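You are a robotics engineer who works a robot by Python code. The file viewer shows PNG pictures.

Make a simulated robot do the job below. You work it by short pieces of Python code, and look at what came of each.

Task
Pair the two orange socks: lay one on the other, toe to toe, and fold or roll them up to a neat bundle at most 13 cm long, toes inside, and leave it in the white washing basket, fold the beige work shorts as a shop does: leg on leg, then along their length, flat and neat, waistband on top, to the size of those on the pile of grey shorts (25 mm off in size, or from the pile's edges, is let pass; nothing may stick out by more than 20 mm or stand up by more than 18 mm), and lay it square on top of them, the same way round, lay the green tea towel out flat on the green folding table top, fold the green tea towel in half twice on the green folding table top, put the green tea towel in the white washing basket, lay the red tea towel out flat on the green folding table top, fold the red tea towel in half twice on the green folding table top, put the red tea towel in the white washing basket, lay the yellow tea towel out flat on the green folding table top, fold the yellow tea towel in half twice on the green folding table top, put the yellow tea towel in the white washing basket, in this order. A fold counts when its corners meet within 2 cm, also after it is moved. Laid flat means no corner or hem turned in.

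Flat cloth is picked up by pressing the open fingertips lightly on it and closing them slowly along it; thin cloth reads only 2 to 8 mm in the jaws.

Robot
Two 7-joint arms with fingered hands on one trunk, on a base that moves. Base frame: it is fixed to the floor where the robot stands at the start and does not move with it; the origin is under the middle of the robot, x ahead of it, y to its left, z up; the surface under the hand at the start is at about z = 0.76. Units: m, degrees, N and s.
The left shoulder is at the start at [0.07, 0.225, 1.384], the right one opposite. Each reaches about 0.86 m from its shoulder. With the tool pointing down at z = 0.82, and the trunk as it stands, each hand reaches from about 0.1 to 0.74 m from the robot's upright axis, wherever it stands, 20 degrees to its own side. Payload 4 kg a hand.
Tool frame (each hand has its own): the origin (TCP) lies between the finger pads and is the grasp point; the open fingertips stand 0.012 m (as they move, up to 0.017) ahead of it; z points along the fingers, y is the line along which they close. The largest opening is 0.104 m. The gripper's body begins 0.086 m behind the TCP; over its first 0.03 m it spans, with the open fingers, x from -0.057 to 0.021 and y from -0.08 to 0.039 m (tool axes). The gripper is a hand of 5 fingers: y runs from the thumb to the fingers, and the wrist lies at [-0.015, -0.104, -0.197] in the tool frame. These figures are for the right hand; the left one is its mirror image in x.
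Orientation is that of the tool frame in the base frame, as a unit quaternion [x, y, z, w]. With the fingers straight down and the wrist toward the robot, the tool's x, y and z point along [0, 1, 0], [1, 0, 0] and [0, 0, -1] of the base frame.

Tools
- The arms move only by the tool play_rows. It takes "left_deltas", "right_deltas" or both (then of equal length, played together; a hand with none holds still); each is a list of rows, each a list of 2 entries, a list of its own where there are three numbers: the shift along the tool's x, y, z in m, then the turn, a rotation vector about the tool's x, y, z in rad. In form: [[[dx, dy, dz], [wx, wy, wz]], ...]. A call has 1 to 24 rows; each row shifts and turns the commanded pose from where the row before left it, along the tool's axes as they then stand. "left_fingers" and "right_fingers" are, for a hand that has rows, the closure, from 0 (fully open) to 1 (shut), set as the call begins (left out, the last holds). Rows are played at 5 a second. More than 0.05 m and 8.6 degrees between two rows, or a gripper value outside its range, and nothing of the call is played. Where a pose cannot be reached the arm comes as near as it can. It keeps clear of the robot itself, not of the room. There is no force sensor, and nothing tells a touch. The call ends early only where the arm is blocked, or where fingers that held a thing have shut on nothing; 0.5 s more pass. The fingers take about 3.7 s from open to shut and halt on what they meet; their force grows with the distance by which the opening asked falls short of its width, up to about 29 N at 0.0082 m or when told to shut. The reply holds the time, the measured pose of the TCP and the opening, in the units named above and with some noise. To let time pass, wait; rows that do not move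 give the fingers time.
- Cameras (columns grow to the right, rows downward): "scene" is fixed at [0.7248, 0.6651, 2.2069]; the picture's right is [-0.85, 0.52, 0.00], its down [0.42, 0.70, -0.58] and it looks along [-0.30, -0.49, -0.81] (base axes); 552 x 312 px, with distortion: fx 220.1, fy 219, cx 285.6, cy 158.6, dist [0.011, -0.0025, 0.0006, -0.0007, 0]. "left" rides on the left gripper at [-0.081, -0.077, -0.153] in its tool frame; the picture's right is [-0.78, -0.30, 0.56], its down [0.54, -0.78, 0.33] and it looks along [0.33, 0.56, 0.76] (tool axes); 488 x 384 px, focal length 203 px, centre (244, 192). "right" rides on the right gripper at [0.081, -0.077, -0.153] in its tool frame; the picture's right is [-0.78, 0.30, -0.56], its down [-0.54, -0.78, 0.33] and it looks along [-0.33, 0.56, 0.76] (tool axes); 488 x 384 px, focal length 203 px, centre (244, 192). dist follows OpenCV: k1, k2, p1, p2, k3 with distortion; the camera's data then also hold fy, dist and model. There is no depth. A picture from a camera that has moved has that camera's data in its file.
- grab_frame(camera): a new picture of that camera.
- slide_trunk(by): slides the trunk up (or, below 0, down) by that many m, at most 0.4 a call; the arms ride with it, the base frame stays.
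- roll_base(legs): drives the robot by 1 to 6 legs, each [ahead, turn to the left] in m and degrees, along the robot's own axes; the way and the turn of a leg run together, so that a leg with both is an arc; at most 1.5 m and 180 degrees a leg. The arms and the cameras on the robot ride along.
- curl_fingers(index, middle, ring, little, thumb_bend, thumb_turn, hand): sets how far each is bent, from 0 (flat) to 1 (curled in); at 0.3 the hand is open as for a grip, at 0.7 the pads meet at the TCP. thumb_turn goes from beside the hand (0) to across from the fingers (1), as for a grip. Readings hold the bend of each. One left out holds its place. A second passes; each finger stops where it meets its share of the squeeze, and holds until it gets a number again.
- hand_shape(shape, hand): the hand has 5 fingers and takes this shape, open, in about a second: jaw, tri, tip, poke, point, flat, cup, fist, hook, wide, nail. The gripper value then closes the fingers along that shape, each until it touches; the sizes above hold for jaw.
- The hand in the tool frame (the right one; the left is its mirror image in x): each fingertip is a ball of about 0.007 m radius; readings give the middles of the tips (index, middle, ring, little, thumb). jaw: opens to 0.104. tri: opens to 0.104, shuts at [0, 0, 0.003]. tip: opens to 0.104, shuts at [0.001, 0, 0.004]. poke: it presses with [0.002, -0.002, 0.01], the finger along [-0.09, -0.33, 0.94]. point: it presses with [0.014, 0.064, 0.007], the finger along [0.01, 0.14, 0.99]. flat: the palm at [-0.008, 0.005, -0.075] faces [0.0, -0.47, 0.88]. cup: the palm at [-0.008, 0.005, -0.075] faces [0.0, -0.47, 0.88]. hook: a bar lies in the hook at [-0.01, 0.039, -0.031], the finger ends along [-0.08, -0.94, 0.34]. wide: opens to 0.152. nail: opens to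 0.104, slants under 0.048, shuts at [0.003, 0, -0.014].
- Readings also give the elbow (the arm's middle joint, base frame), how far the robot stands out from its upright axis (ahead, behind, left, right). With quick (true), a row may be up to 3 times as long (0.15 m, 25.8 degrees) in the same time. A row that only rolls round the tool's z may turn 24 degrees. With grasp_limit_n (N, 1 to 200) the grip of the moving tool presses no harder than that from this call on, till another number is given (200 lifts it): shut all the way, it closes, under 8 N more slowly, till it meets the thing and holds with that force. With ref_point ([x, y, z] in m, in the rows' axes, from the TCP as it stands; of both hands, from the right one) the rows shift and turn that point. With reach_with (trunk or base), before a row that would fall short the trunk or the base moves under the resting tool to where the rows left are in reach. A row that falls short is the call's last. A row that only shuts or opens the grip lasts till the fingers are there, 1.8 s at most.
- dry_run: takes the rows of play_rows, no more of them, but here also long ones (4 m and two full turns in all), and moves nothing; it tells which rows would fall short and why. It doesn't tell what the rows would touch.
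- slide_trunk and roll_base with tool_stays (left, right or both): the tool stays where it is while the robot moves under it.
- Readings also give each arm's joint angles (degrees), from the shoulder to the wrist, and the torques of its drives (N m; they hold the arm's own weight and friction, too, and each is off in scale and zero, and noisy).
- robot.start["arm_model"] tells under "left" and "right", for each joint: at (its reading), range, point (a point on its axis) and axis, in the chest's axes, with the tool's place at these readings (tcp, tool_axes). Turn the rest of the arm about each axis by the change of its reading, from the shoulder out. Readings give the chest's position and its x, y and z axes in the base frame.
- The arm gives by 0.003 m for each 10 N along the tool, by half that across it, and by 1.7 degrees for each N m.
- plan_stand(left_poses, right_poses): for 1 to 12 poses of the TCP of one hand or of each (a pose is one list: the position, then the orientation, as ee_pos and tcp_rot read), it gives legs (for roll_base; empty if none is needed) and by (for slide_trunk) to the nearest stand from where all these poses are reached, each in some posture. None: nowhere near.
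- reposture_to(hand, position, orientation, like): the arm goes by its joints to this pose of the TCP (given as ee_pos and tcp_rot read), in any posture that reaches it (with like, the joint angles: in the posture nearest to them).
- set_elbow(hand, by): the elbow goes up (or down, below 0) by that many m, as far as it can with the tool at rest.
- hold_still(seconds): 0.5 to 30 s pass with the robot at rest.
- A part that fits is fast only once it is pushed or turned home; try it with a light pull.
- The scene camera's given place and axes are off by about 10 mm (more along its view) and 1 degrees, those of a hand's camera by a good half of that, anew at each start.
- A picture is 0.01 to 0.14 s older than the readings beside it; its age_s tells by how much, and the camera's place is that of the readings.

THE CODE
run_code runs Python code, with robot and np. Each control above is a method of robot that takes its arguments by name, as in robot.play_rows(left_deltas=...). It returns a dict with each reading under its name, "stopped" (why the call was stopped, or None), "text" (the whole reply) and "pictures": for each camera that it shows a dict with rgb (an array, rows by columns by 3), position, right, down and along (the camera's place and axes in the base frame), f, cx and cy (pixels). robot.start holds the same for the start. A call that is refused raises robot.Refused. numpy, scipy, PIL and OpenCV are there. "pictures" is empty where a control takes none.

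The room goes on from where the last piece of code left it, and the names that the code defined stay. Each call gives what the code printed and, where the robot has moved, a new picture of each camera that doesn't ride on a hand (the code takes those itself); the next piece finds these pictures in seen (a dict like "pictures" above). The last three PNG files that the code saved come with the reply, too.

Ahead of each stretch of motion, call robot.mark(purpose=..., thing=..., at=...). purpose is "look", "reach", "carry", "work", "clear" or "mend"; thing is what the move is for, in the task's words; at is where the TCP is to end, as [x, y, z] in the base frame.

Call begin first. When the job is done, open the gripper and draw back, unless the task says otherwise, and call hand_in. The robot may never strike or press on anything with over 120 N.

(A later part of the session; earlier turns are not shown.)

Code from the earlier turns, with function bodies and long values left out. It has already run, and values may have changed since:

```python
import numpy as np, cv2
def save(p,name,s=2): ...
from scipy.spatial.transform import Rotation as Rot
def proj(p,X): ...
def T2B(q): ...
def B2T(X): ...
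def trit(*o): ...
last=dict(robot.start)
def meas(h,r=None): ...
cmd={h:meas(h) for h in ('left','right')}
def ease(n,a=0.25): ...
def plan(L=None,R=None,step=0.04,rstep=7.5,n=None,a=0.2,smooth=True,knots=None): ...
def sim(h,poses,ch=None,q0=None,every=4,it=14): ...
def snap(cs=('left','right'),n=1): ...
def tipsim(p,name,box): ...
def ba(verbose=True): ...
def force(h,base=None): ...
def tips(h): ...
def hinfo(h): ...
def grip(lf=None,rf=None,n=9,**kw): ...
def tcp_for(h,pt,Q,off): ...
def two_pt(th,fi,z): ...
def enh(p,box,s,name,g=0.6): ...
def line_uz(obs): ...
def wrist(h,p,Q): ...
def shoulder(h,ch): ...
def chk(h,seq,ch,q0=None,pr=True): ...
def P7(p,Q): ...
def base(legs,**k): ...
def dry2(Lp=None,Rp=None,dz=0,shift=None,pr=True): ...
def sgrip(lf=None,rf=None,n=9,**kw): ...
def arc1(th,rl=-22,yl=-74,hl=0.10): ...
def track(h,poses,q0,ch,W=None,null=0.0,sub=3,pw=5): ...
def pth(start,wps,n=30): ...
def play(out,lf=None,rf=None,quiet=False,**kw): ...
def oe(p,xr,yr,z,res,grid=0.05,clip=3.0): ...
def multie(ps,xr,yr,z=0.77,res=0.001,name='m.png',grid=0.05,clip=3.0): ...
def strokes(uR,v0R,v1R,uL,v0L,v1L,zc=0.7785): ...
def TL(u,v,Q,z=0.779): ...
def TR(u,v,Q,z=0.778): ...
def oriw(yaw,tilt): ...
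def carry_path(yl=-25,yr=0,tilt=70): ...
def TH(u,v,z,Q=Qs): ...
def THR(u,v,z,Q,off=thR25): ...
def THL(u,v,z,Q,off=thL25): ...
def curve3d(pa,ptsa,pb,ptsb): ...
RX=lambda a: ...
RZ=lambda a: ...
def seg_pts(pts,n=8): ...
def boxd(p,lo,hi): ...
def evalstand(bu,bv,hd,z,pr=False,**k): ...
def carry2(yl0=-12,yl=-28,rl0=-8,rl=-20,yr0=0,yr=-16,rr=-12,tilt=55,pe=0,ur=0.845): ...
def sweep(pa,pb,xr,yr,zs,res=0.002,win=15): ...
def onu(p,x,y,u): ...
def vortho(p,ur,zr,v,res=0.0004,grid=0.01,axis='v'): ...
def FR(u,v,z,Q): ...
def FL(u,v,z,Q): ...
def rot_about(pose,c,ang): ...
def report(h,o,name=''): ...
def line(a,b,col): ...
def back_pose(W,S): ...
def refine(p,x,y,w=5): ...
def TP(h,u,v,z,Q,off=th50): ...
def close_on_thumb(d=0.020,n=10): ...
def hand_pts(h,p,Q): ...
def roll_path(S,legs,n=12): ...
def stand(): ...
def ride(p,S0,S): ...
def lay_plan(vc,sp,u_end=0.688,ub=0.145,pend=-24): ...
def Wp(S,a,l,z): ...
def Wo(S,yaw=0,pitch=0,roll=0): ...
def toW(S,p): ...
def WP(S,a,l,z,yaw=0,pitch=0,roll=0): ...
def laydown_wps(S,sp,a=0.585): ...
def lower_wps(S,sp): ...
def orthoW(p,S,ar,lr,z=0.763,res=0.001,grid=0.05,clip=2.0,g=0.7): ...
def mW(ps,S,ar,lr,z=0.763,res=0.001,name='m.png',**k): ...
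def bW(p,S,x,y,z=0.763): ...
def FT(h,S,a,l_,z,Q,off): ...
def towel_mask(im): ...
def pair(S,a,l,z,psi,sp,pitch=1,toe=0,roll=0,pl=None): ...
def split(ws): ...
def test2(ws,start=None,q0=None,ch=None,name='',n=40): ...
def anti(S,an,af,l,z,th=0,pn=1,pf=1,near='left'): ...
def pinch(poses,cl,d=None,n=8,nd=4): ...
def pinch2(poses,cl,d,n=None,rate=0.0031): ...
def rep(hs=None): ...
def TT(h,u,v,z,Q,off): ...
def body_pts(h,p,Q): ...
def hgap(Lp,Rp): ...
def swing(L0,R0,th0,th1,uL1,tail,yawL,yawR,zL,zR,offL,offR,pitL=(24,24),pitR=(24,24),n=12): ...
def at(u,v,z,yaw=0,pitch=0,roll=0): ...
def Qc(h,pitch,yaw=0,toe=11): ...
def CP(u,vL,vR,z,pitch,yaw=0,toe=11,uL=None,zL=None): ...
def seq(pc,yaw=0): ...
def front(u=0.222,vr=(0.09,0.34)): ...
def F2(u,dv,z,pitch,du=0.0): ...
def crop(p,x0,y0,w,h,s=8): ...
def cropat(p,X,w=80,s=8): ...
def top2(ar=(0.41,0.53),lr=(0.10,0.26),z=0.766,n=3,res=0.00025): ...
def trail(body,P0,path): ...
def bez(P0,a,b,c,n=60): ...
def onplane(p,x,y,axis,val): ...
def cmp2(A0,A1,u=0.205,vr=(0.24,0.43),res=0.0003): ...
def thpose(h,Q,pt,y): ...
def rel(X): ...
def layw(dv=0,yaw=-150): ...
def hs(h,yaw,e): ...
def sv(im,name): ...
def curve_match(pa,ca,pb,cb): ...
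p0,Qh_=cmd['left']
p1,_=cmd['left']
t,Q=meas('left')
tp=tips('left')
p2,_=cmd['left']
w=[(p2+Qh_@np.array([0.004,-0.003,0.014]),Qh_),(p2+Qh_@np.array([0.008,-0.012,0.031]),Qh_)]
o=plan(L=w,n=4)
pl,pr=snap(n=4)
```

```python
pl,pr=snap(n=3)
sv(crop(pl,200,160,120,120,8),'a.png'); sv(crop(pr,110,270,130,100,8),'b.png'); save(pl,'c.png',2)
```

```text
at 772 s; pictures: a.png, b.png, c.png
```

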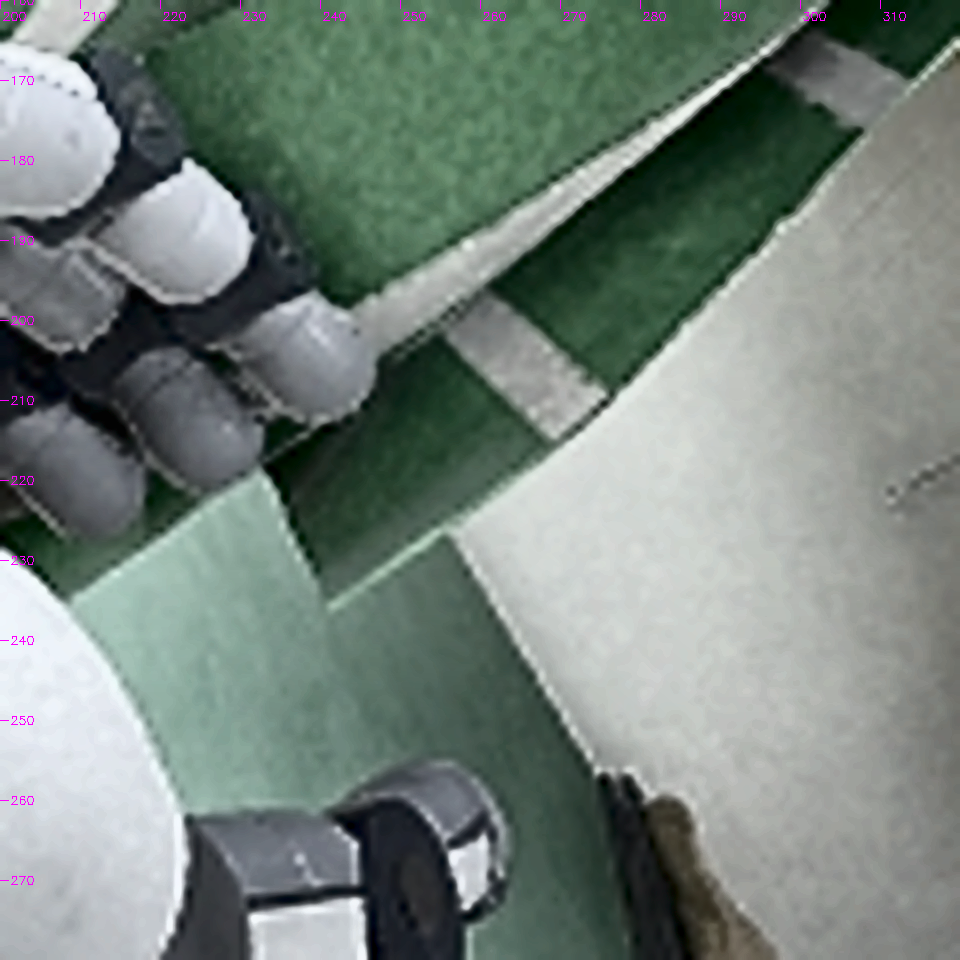

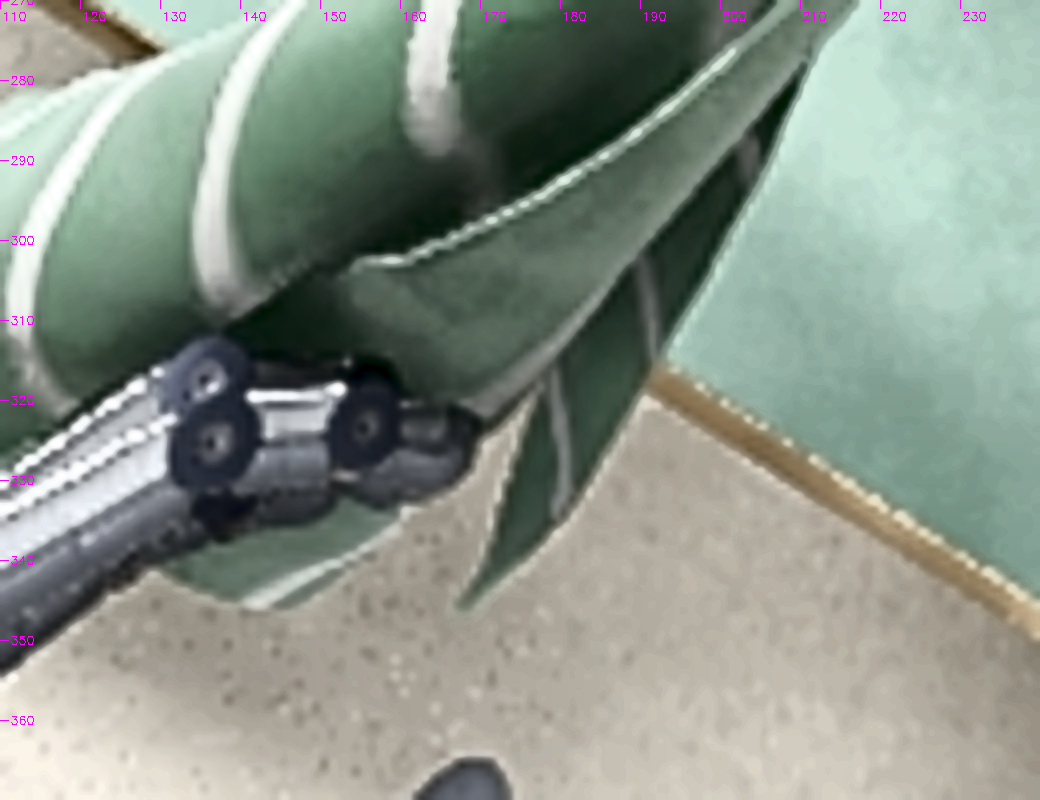

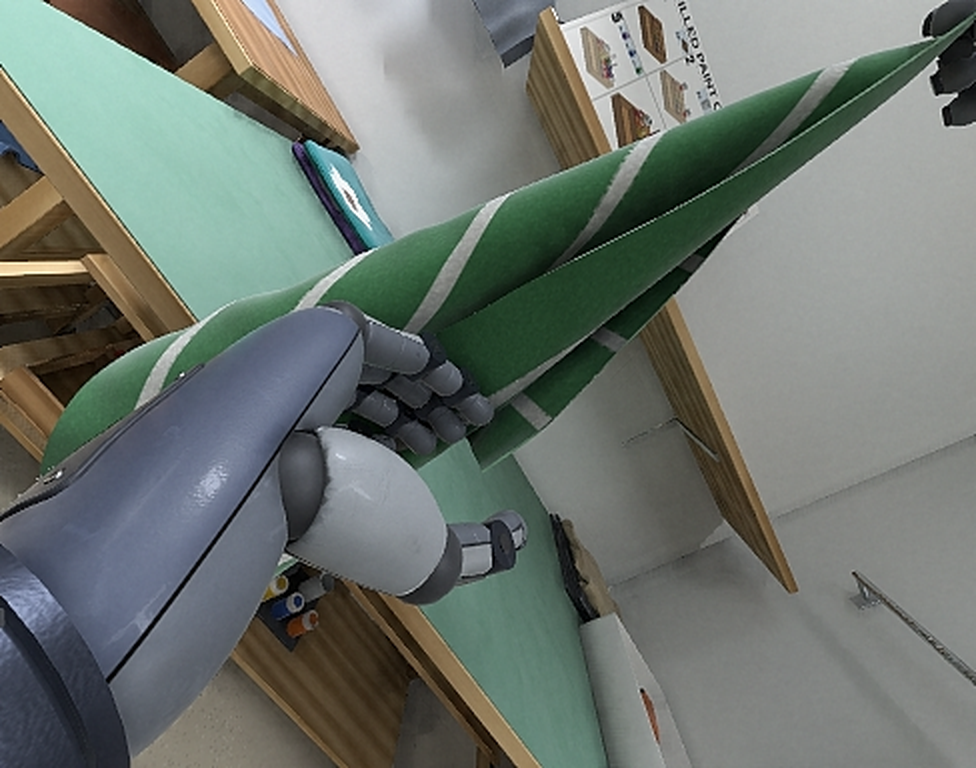

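```python
t,Q=meas('left')
for k,(a,b) in {'corner':((241,236),(167.5,346)),'stripe':((273,212),(180.5,335)),'stripe2':((311,173),(192.5,315))}.items():
    x,e=trit((pl,*a),(pr,*b)); print(k,x,e,'tool',((x-t)@Q).round(4))
for x,e,b in curve_match(pl,[(237,227),(233,219)],pr,[(167.5,346),(171,338),(173,328),(176,319)]):
    print('side',x,e,b.round(0),'tool',((x-t)@Q).round(4))
for x,e,b in curve_match(pl,[(265,205),(258,198.5)],pr,[(180.5,335),(180.5,326),(179,317)]):
    print('str',x,e,b.round(0),'tool',((x-t)@Q).round(4))
```

```text
corner [0.116  0.2284 0.9093] [0.0012, 0.0012] tool [0.0063 0.0012 0.0089]
stripe [0.1257 0.2302 0.9445] [0.0022, 0.0022] tool [-0.0271  0.0099  0.021 ]
stripe2 [0.1375 0.243  0.9913] [0.0021, 0.0021] tool [-0.0733  0.0274  0.0286]
side [0.1395 0.229  0.9032] 0.0 [173. 329.] tool [0.0154 0.0196 0.0219]
side [0.1558 0.2313 0.8993] 0.0011 [176. 319.] tool [0.0211 0.0336 0.0295]
str [0.1412 0.236  0.9391] 0.0 [180. 321.] tool [-0.0205  0.0256  0.0252]
str [0.1474 0.241  0.9358] 0.0021 [179. 317.] tool [-0.0172  0.0335  0.0246]
at 772 s; pictures: none, as the robot has not moved
```

```python
p3,Q3=cmd['left']
off=np.array([0.002,0.027,0.004]); piv=p3+Q3@off
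w=[]
for i,yw in enumerate([-38,-26,-14]):
    Qn=hs('left',yw,12); w.append((piv+np.array([0.004,-0.002,0.004])*(i+1)/3-Qn@off,Qn))
o=plan(L=w,n=6)
print(hgap(o['left'],[cmd['right']]*len(o['left'])))
if dry2(o['left']): play(o)
pl,pr=snap(n=3)
sv(crop(pl,190,160,120,120,8),'a.png'); sv(crop(pr,100,280,130,100,8),'b.png')
```

```text
0.2090170041345402
   left hand would fall short: row 2, 3, 4, 5, 6 (row 2: the arm would meet the robot's body; short by 0.004 m and 7.0 degrees; another posture of the arm reaches the last pose; with reach_with the robot looks for a place from which the rows are in reach)
at 772 s; pictures: scene, a.png, b.png
```

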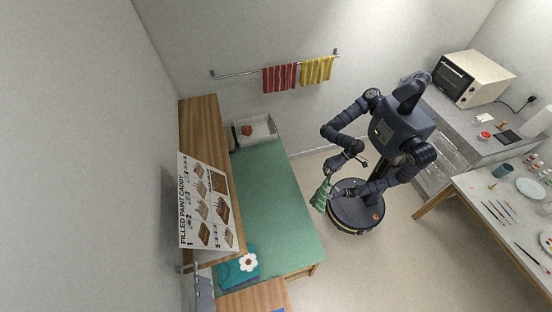

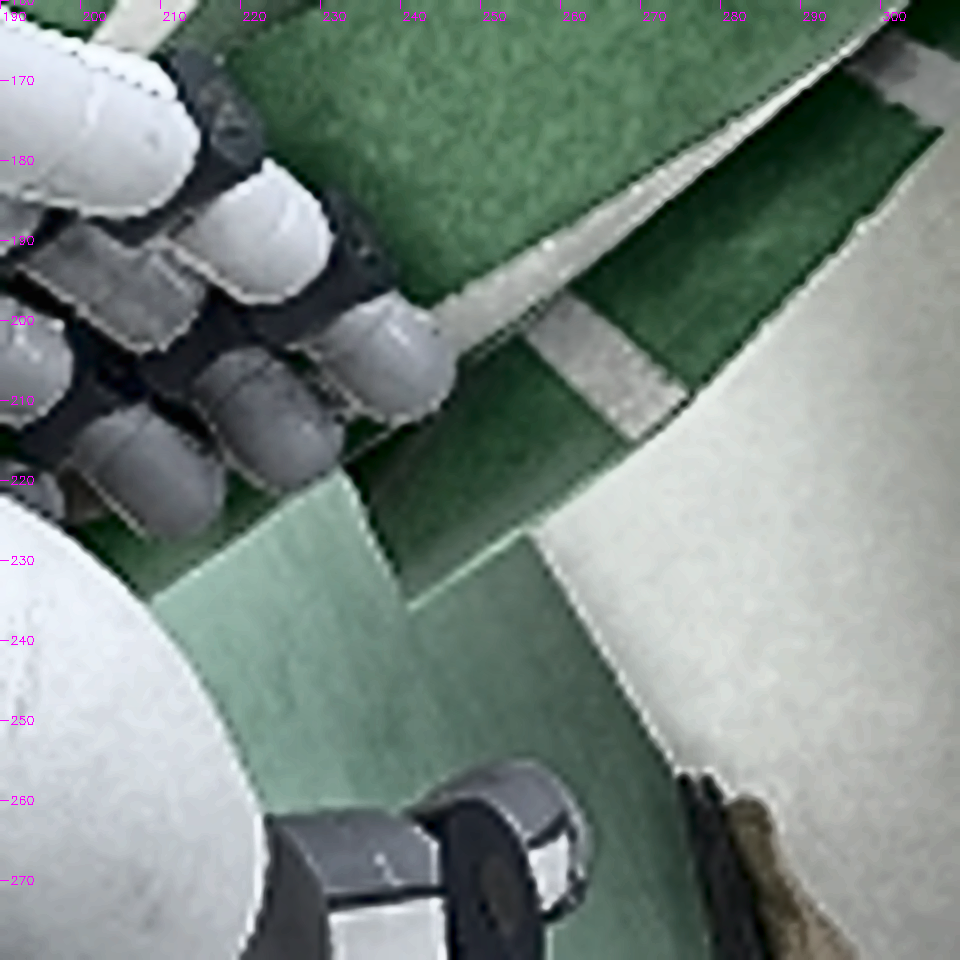

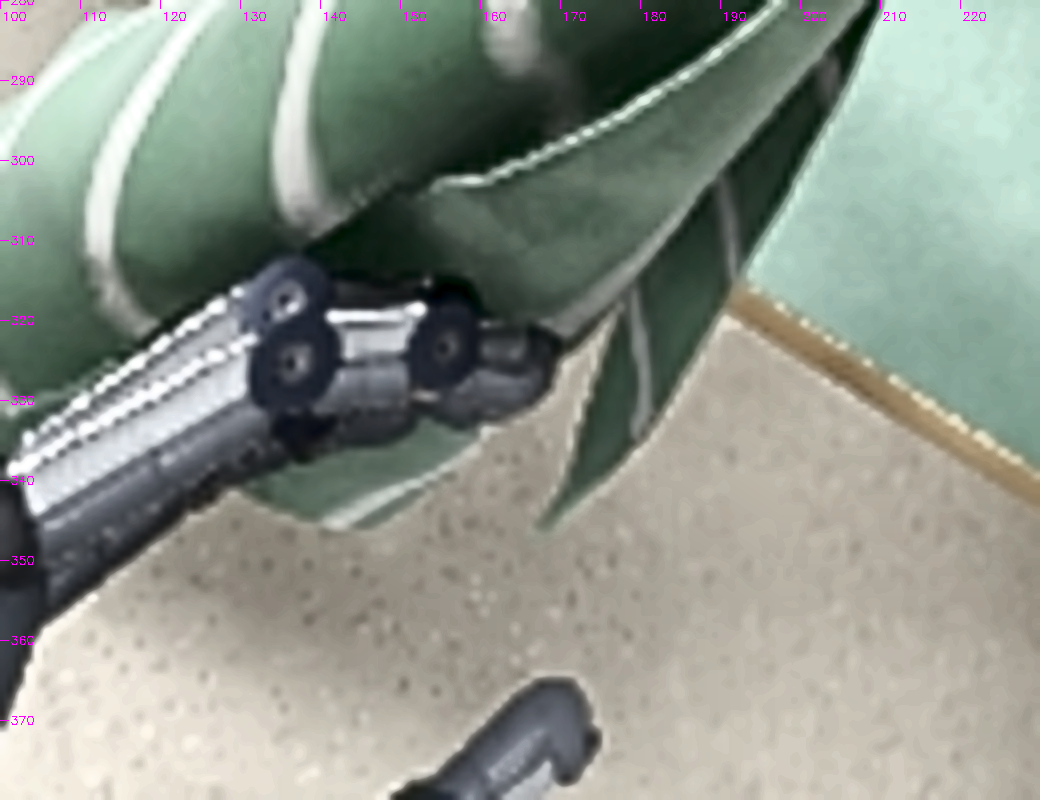

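```python
pR,QR=cmd['right']
def swing(sh,yw1,e=12,adv=np.array([0.004,-0.002,0.004]),n=9):
    L=[];R=[]
    for s in ease(n,0.3):
        Qn=hs('left',-50+(yw1+50)*s,12+(e-12)*s); L.append((piv+(adv+sh)*s-Qn@off,Qn)); R.append((pR+np.array(sh)*s,QR))
    return L,R
for sh in ([0.05,0.03,0.04],[0.06,0.06,0.04],[0.08,0.03,0.05],[0.08,0.06,0.06],[0.10,0.06,0.06]):
    for yw in (-15,-22):
        L,R=swing(np.array(sh),yw); print(sh,yw); dry2(L,R)
```

```text
[0.05, 0.03, 0.04] -15
   left hand would fall short: row 2, 3, 4, 5, 6, 7, 8 (row 2: the arm would meet the robot's body; short by 0.004 m and 2.0 degrees; another posture of the arm reaches the last pose; with reach_with the robot looks for a place from which the rows are in reach)
[0.05, 0.03, 0.04] -22
   left hand would fall short: row 3, 4, 5, 6, 7, 8 (row 3: the arm would meet the robot's body; short by 0.011 m and 4.0 degrees; another posture of the arm reaches the last pose; with reach_with the robot looks for a place from which the rows are in reach)
[0.06, 0.06, 0.04] -15
   left hand would fall short: row 2, 3, 4, 5, 6, 7, 8 (row 2: the arm would meet the robot's body; short by 0.004 m and 2.0 degrees; another posture of the arm reaches the last pose; with reach_with the robot looks for a place from which the rows are in reach)
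[0.06, 0.06, 0.04] -22
   left hand would fall short: row 3, 4, 5, 6, 7, 8 (row 3: the arm would meet the robot's body; short by 0.014 m and 4.0 degrees; another posture of the arm reaches the last pose; with reach_with the robot looks for a place from which the rows are in reach)
[0.08, 0.03, 0.05] -15
   left hand would fall short: row 2, 3, 4, 5, 6, 7, 8 (row 2: the arm would meet the robot's body; short by 0.006 m and 2.0 degrees; another posture of the arm reaches the last pose; with reach_with the robot looks for a place from which the rows are in reach)
[0.08, 0.03, 0.05] -22
   left hand would fall short: row 2, 3, 4, 5, 6, 7, 8 (row 2: the arm would meet the robot's body; short by 0.004 m and 1.0 degrees; another posture of the arm reaches the last pose; with reach_with the robot looks for a place from which the rows are in reach)
[0.08, 0.06, 0.06] -15
   left hand would fall short: row 2, 3, 4, 5, 6, 7, 8, 9 (row 2: the arm would meet the robot's body; short by 0.005 m and 2.0 degrees; another posture of the arm reaches the last pose; with reach_with the robot looks for a place from which the rows are in reach
[0.08, 0.06, 0.06] -22
   left hand would fall short: row 3, 4, 5, 6, 7, 8, 9 (row 3: the arm would meet the robot's body; short by 0.016 m and 4.0 degrees; another posture of the arm reaches the last pose; with reach_with the robot looks for a place from which the rows are in reach)
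[0.1, 0.06, 0.06] -15
   left hand would fall short: row 2, 3, 4, 5, 6, 7, 8, 9 (row 2: the arm would meet the robot's body; short by 0.006 m and 2.0 degrees; another posture of the arm reaches the last pose; with reach_with the robot looks for a place from which the rows are in reach
[0.1, 0.06, 0.06] -22
   left hand would fall short: row 2, 3, 4, 5, 6, 7, 8, 9 (row 2: the arm would meet the robot's body; short by 0.003 m and 1.0 degrees; another posture of the arm reaches the last pose; with reach_with the robot looks for a place from which the rows are in reach
at 772 s; pictures: scene
```

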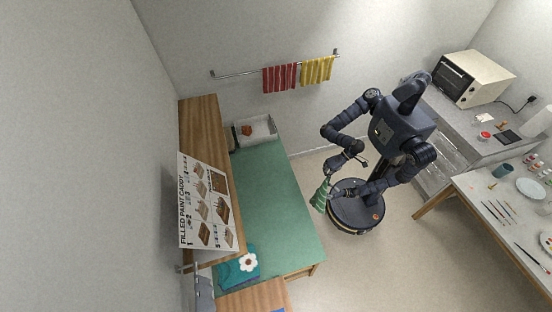

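```python
am=robot.start['arm_model']['left']
print([j['range'] for j in am['joints']] if 'joints' in am else am.keys())
def swing2(sh,yw1,e=12,adv=np.array([0.004,-0.002,0.004]),n=12,lead=0.4):
    L=[];R=[]
    for s in np.linspace(0,1,n+1)[1:]:
        st=min(1,s/0.7); st=st*st*(3-2*st); sr=max(0,(s-lead)/(1-lead))
        Qn=hs('left',-50+(yw1+50)*sr,12+(e-12)*sr); L.append((piv+adv*sr+sh*st-Qn@off,Qn)); R.append((pR+np.array(sh)*st,QR))
    return L,R
for sh in ([0.06,0.06,0.04],[0.08,0.08,0.06],[0.06,0.10,0.06]):
    for yw,e in ((-18,12),(-18,-5)):
        L,R=swing2(np.array(sh),yw,e); print(sh,yw,e); dry2(L,R)
```

```text
dict_keys(['at', 'range', 'point', 'axis', 'slides', 'tcp', 'tool_axes'])
[0.06, 0.06, 0.04] -18 12
   left hand would fall short: row 7, 8, 9, 10, 11, 12 (row 7: the arm would meet the robot's body; short by 0.005 m and 2.0 degrees; another posture of the arm reaches the last pose; with reach_with the robot looks for a place from which the rows are in reach)
[0.06, 0.06, 0.04] -18 -5
   left hand would fall short: row 8, 9, 10, 11, 12 (row 8: the arm would meet the robot's body; short by 0.007 m and 5.0 degrees; another posture of the arm reaches the last pose; with reach_with the robot looks for a place from which the rows are in reach)
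[0.08, 0.08, 0.06] -18 12
   left hand would fall short: row 8, 9, 10, 11, 12 (row 8: the arm would meet the robot's body; short by 0.008 m and 4.0 degrees; another posture of the arm reaches the last pose; with reach_with the robot looks for a place from which the rows are in reach)
[0.08, 0.08, 0.06] -18 -5
   left hand would fall short: row 8, 9, 10, 11, 12 (row 8: the arm would meet the robot's body; short by 0.006 m and 3.0 degrees; another posture of the arm reaches the last pose; with reach_with the robot looks for a place from which the rows are in reach)
[0.06, 0.1, 0.06] -18 12
   left hand would fall short: row 8, 9, 10, 11, 12 (row 8: the arm would meet the robot's body; short by 0.003 m and 2.0 degrees; another posture of the arm reaches the last pose; with reach_with the robot looks for a place from which the rows are in reach)
[0.06, 0.1, 0.06] -18 -5
   left hand would fall short: row 9, 10, 11, 12 (row 9: the arm would meet the robot's body; short by 0.003 m and 5.0 degrees; another posture of the arm reaches the last pose; with reach_with the robot looks for a place from which the rows are in reach)
at 772 s; pictures: scene
```

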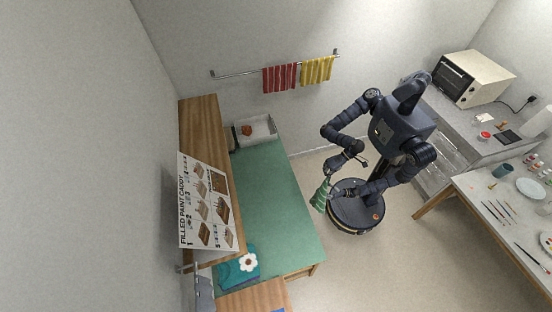

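```python
print(am['range']); print(am['at']); print(am['axis']); print(am['point']); print(am['tcp'],am['tool_axes'])
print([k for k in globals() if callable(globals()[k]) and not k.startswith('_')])
```

```text
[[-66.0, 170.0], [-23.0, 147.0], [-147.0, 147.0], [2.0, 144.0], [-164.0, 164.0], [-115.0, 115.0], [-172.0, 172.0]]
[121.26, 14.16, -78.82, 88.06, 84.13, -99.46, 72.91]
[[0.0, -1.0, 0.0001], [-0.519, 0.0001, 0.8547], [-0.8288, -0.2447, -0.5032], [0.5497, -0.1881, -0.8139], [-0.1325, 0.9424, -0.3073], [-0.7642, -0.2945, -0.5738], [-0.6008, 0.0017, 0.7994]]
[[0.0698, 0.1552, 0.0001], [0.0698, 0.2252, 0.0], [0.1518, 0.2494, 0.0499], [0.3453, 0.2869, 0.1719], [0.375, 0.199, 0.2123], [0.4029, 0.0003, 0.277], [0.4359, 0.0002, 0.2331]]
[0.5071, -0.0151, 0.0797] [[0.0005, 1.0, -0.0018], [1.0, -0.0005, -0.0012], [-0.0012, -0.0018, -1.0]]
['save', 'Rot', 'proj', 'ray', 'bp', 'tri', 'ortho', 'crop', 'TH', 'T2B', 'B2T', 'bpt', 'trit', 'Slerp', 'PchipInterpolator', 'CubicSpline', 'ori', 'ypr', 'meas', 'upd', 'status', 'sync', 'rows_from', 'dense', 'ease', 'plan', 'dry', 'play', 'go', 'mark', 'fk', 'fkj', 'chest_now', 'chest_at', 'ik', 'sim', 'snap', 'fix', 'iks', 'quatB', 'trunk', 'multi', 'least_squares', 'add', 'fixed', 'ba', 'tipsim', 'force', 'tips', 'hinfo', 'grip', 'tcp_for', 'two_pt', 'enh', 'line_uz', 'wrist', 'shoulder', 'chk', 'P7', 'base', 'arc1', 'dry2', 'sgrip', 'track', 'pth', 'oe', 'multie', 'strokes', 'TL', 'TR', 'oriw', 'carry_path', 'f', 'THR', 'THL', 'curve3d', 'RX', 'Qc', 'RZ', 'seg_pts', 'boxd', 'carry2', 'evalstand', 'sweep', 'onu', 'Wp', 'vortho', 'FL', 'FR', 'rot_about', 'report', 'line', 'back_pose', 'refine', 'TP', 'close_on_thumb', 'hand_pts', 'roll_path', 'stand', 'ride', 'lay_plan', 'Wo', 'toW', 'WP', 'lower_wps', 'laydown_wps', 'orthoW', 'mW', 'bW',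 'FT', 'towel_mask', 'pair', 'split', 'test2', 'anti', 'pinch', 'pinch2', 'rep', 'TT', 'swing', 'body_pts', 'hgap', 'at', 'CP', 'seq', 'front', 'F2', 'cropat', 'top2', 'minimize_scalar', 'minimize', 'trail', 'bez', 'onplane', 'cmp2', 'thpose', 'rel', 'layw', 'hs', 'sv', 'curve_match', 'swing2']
at 772 s; pictures: none, as the robot has not moved
```

```python
def hs2(yw,e,roll): return hs('left',yw,e)@Rot.from_euler('z',roll,degrees=True).as_matrix()
print(hs2(-20,0,25)[:,1],hs2(-20,0,-25)[:,1])
def swing3(yw1,e1,r1,adv=np.array([0.004,-0.002,0.004]),n=8,sh=np.zeros(3)):
    L=[]
    for s in np.linspace(0,1,n+1)[1:]:
        Qn=hs2(-50+(yw1+50)*s,12+(e1-12)*s,r1*min(1,1.3*s)); L.append((piv+(adv+sh)*s-Qn@off,Qn))
    return L
for yw in (-20,-30):
  for e in (12,-10,-30):
    for r in (-25,25):
        L=swing3(yw,e,r); ok=dry2(L,pr=False); print(yw,e,r,ok,L[-1][1][:,1].round(2))
```

```text
[0.31   0.8517 0.4226] [ 0.31    0.8517 -0.4226]
-20 12 -25 False [ 0.39  0.82 -0.41]
-20 12 25 False [0.23 0.88 0.41]
-20 -10 -25 False [ 0.24  0.88 -0.42]
-20 -10 25 False [0.38 0.83 0.42]
-20 -30 -25 False [ 0.11  0.92 -0.37]
-20 -30 25 False [0.51 0.78 0.37]
-30 12 -25 False [ 0.53  0.74 -0.41]
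-30 12 25 False [0.38 0.83 0.41]
-30 -10 -25 False [ 0.39  0.82 -0.42]
-30 -10 25 False [0.52 0.75 0.42]
-30 -30 -25 False [ 0.27  0.89 -0.37]
-30 -30 25 False [0.64 0.68 0.37]
at 772 s; pictures: scene
```

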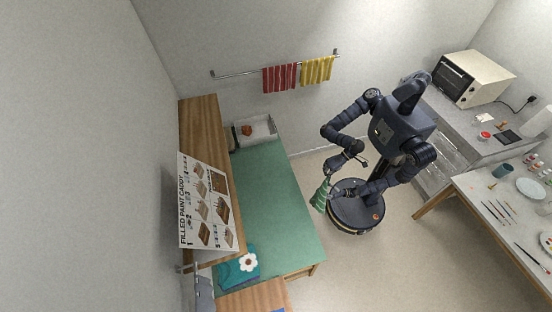

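```python
for yw,e,r in ((-20,12,25),(-30,-10,25),(-30,-30,25),(-30,12,-25)):
    print(yw,e,r); dry2(swing3(yw,e,r))
```

```text
-20 12 25
   left hand would fall short: row 1, 2, 3, 4, 5, 6, 7, 8 (row 1: the arm would meet the robot's body; short by 0.001 m and 3.0 degrees; another posture of the arm reaches the last pose; with reach_with the robot looks for a place from which the rows are in reach
-30 -10 25
   left hand would fall short: row 2, 3, 4, 5, 6, 7, 8 (row 2: the arm would meet the robot's body; short by 0.002 m and 6.0 degrees; another posture of the arm reaches the last pose; with reach_with the robot looks for a place from which the rows are in reach)
-30 -30 25
   left hand would fall short: row 2, 3, 4, 5 (row 2: the arm would meet the robot's body; short by 0.002 m and 7.0 degrees; another posture of the arm reaches the last pose; with reach_with the robot looks for a place from which the rows are in reach)
-30 12 -25
   left hand would fall short: row 2, 3, 4, 5, 6 (row 2: the arm would meet the robot's body; short by 0.002 m and 4.0 degrees; another posture of the arm reaches the last pose; with reach_with the robot looks for a place from which the rows are in reach)
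at 772 s; pictures: scene
```

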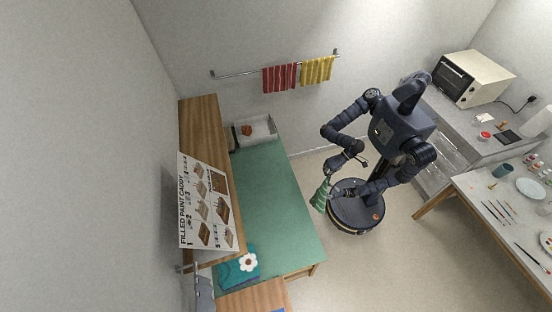

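```python
offi=np.array([-0.0067,0.0266,0.004]); pivi=p3+Q3@offi; print(pivi)
def swing4(kn,adv=np.array([0.003,-0.002,0.005])):
    L=[]; kn=np.array(kn,float); d=np.r_[0,np.cumsum(np.linalg.norm(np.diff(kn,axis=0),axis=1))]
    n=int(np.ceil(d[-1]/6.0))
    for s in np.linspace(0,1,n+1)[1:]:
        yw,e,r=[np.interp(s*d[-1],d,kn[:,i]) for i in range(3)]; Qn=hs2(yw,e,r); L.append((pivi+adv*s-Qn@offi,Qn))
    return L
for kn in ([(-50,12,0),(-52,-10,-7),(-50,-28,-15),(-38,-30,-18),(-22,-24,-18)],
           [(-50,12,0),(-52,-10,0),(-50,-36,0),(-38,-38,0),(-22,-32,0)],
           [(-50,12,0),(-52,-10,-12),(-50,-20,-25),(-38,-20,-28),(-22,-14,-28)]):
    L=swing4(kn); print(kn,L[-1][1][:,1].round(2),len(L)); dry2(L); sim('left',L,every=2)
```

```text
[0.1306 0.2502 0.9202]
[(-50, 12, 0), (-52, -10, -7), (-50, -28, -15), (-38, -30, -18), (-22, -24, -18)] [ 0.24  0.93 -0.28] 13
   every row is in reach
0 [0.11 0.24 0.91] [ 39.  -2. -97.] err 0.000 [-21. -11.  -3.  89. 145. -28. -63.] elb [-0.38  0.34  1.01] wr [-0.1   0.32  0.88]
2 [0.11 0.24 0.92] [ 39.  -5. -86.] err 0.000 [-23.  -5.  -9. 100. 125.  -9. -42.] elb [-0.39  0.37  1.01] wr [-0.1   0.32  0.93]
4 [0.11 0.24 0.92] [ 41.  -9. -76.] err 0.000 [-14.  20. -34. 109. 129.  26. -28.] elb [-0.34  0.5   1.01] wr [-0.09  0.32  0.97]
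6 [0.11 0.23 0.92] [ 45. -12. -65.] err 0.000 [ -4.  26. -45. 115. 146.  49. -37.] elb [-0.29  0.53  1.02] wr [-0.08  0.3   1.01]
8 [0.11 0.23 0.93] [ 55. -15. -60.] err 0.000 [ -4.  19. -45. 116. 146.  63. -40.] elb [-0.29  0.49  1.  ] wr [-0.08  0.27  1.04]
10 [0.12 0.23 0.93] [ 66. -16. -61.] err 0.000 [ -7.   8. -42. 113. 135.  67. -37.] elb [-0.31  0.43  0.99] wr [-0.08  0.23  1.04]
12 [0.12 0.22 0.93] [ 76. -16. -65.] err 0.000 [ -9.   0. -41. 107. 122.  68. -27.] elb [-0.32  0.39  0.99] wr [-0.08  0.19  1.03]
[(-50, 12, 0), (-52, -10, 0), (-50, -36, 0), (-38, -38, 0), (-22, -32, 0)] [0.37 0.93 0.  ] 13
   every row is in reach
0 [0.11 0.24 0.91] [ 39.  -0. -96.] err 0.000 [-21. -11.  -3.  89. 144. -29. -64.] elb [-0.38  0.33  1.01] wr [-0.1   0.32  0.88]
2 [0.11 0.24 0.92] [ 38.  -0. -84.] err 0.000 [-23.  -7.  -7.  99. 124. -13. -49.] elb [-0.39  0.36  1.01] wr [-0.1   0.33  0.92]
4 [0.11 0.24 0.92] [ 39.  -0. -72.] err 0.000 [-16.  17. -30. 108. 122.  21. -34.] elb [-0.35  0.49  1.01] wr [-0.09  0.32  0.96]
6 [0.11 0.24 0.92] [ 40.   0. -60.] err 0.000 [ -6.  27. -44. 114. 140.  44. -46.] elb [-0.3   0.54  1.02] wr [-0.09  0.31  1.  ]
8 [0.11 0.23 0.92] [ 45.  -0. -53.] err 0.000 [ -3.  23. -47. 116. 143.  59. -53.] elb [-0.29  0.51  1.01] wr [-0.08  0.28  1.03]
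10 [0.11 0.23 0.92] [ 57.  -0. -54.] err 0.000 [ -7.  12. -44. 112. 131.  65. -51.] elb [-0.3   0.45  0.99] wr [-0.09  0.23  1.03]
12 [0.12 0.23 0.92] [ 68.  -0. -58.] err 0.000 [ -9.   3. -43. 106. 117.  68. -41.] elb [-0.32  0.4   0.99] wr [-0.08  0.19  1.01]
[(-50, 12, 0), (-52, -10, -12), (-50, -20, -25), (-38, -20, -28), (-22, -14, -28)] [ 0.23  0.86 -0.46] 12
   every row is in reach
0 [0.11 0.24 0.91] [ 39.  -3. -97.] err 0.000 [-21. -10.  -4.  90. 145. -27. -62.] elb [-0.38  0.34  1.01] wr [-0.1   0.32  0.88]
2 [0.11 0.24 0.92] [ 39.  -8. -86.] err 0.000 [-23.  -2. -12. 102. 124.  -4. -37.] elb [-0.39  0.38  1.01] wr [-0.1   0.32  0.93]
4 [0.11 0.24 0.92] [ 42. -15. -77.] err 0.000 [-12.  23. -37. 111. 135.  31. -25.] elb [-0.33  0.52  1.01] wr [-0.09  0.32  0.98]
6 [0.11 0.23 0.93] [ 49. -23. -68.] err 0.000 [ -3.  27. -46. 117. 152.  52. -28.] elb [-0.28  0.54  1.02] wr [-0.08  0.3   1.02]
8 [0.12 0.23 0.93] [ 62. -26. -68.] err 0.000 [ -5.  17. -44. 115. 144.  61. -25.] elb [-0.3   0.48  1.  ] wr [-0.08  0.26  1.03]
10 [0.12 0.23 0.93] [ 71. -27. -72.] err 0.000 [ -9.   7. -42. 110. 129.  63. -16.] elb [-0.32  0.43  0.99] wr [-0.09  0.22  1.02]
11 [0.12 0.22 0.93] [ 75. -27. -74.] err 0.000 [ -9.   3. -42. 107. 122.  64. -11.] elb [-0.32  0.4   0.99] wr [-0.09  0.2   1.01]
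at 772 s; pictures: scene
```

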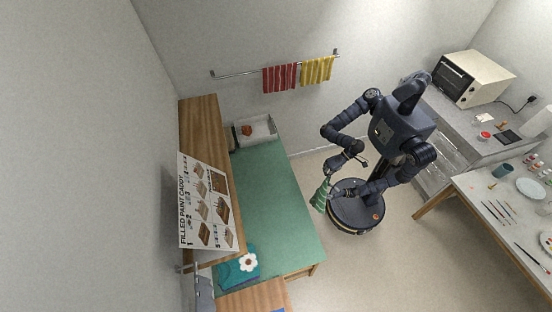

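```python
for kn in ([(-50,12,0),(-51,-8,0),(-46,-18,-3),(-34,-18,-5),(-20,-12,-5)],[(-50,12,0),(-52,-10,0),(-48,-24,-5),(-35,-24,-7),(-20,-16,-7)]):
    L=swing4(kn)
    if dry2(L):
        print(kn,hgap(L,[cmd['right']]*len(L))); play({'left':L}); break
pl,pr=snap(n=3)
sv(crop(pl,190,160,120,120,8),'a.png'); sv(crop(pr,100,280,130,100,8),'b.png')
```

```text
every row is in reach
[(-50, 12, 0), (-51, -8, 0), (-46, -18, -3), (-34, -18, -5), (-20, -12, -5)] 0.15137440455942133
left T [0.119  0.2244 0.9226] ypr [ 69.6  -4.7 -78.7] err mm [-0.9  0.1  0.8] gap 0.0408 elbow [-0.273  0.454  0.995] q [-0.4, 12.3, -57.0, 96.8, 107.7, 72.5, -2.8]
 t 776.0 base [-0.2952, 0.2511, -13.4] chest [-0.3478  0.1727  1.3211] stopped None
at 777 s; pictures: scene, a.png, b.png
```

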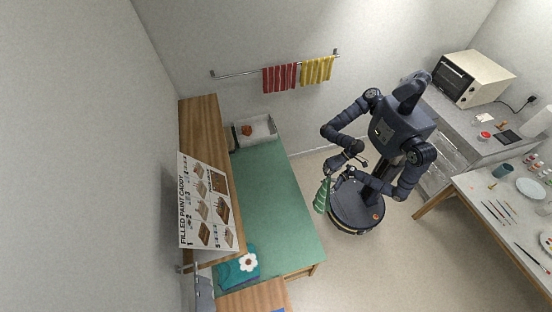

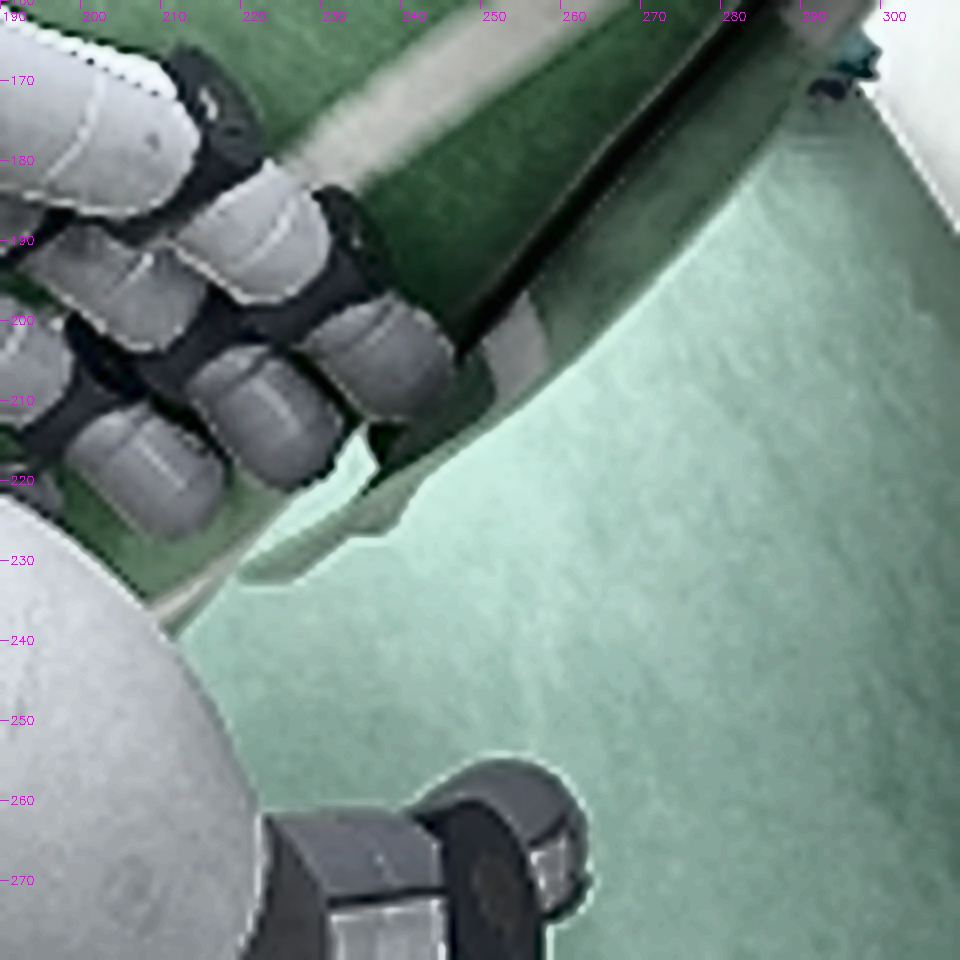

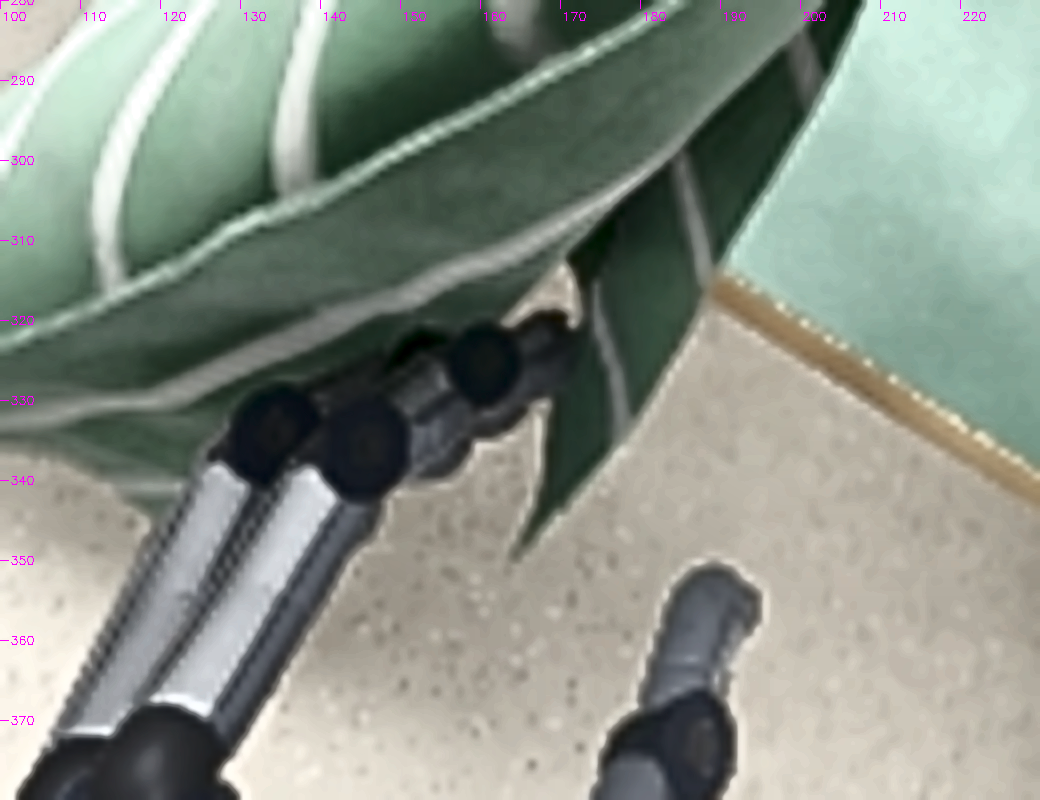

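```python
t,Q=meas('left')
XX={}
for k,(a,b) in {'corner':((219.5,232),(164,350)),'stripe':((255,209),(178.5,334)),'stripe2':((294,166),(188.5,315))}.items():
    x,e=trit((pl,*a),(pr,*b)); XX[k]=x; print(k,x,e,'tool',((x-t)@Q).round(4))
for x,e,b in curve_match(pl,[(237,227),(237,218)],pr,[(164,350),(167.5,341),(168,330),(171,320)]):
    print('side',x,e,b.round(0),'tool',((x-t)@Q).round(4))
```

```text
corner [0.1071 0.2327 0.9129] [0.0022, 0.0022] tool [ 0.012   0.0044 -0.0119]
stripe [0.123  0.2342 0.9452] [0.0026, 0.0026] tool [-0.023   0.0087 -0.0042]
stripe2 [0.1344 0.2471 0.9883] [0.002, 0.002] tool [-0.0676  0.0212 -0.0068]
side [0.1468 0.236  0.8978] 0.0 [170. 323.] tool [0.0182 0.0225 0.0261]
side [0.1133 0.2371 0.9298] 0.0 [167. 343.] tool [-0.0059  0.0093 -0.0111]
at 777 s; pictures: none, as the robot has not moved
```

```python
p4,Q4=cmd['left']
n=8
L=[(p4+Q4@np.array([-0.001,0.011,0.003])*min(1,(i+1)/5),Q4) for i in range(n)]
try: play({'left':L},lf=1.0)
except RuntimeError as e: print(e)
print(np.array(last['left_fingertips']))
pl,pr=snap(n=3)
sv(crop(pl,190,160,120,120,8),'a.png'); sv(crop(pr,100,280,130,100,8),'b.png'); save(pr,'c.png',2)
```

```text
left T [0.1257 0.2338 0.9219] ypr [ 69.5  -4.8 -78.6] err mm [-0.6  0.1  0.7] gap 0.0 elbow [-0.267  0.461  0.996] q [0.6, 13.7, -56.8, 97.2, 109.2, 72.1, -2.7]
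 t 779.8 base [-0.2952, 0.2511, -13.4] chest [-0.3478  0.1737  1.3203] stopped None
[[-0.0055  0.0021  0.0038]
 [ 0.0107  0.0003  0.0053]
 [ 0.0271 -0.0002 -0.0002]
 [ 0.0432  0.0024 -0.012 ]
 [ 0.0003 -0.0101  0.0039]]
at 780 s; pictures: scene, a.png, b.png, c.png
```

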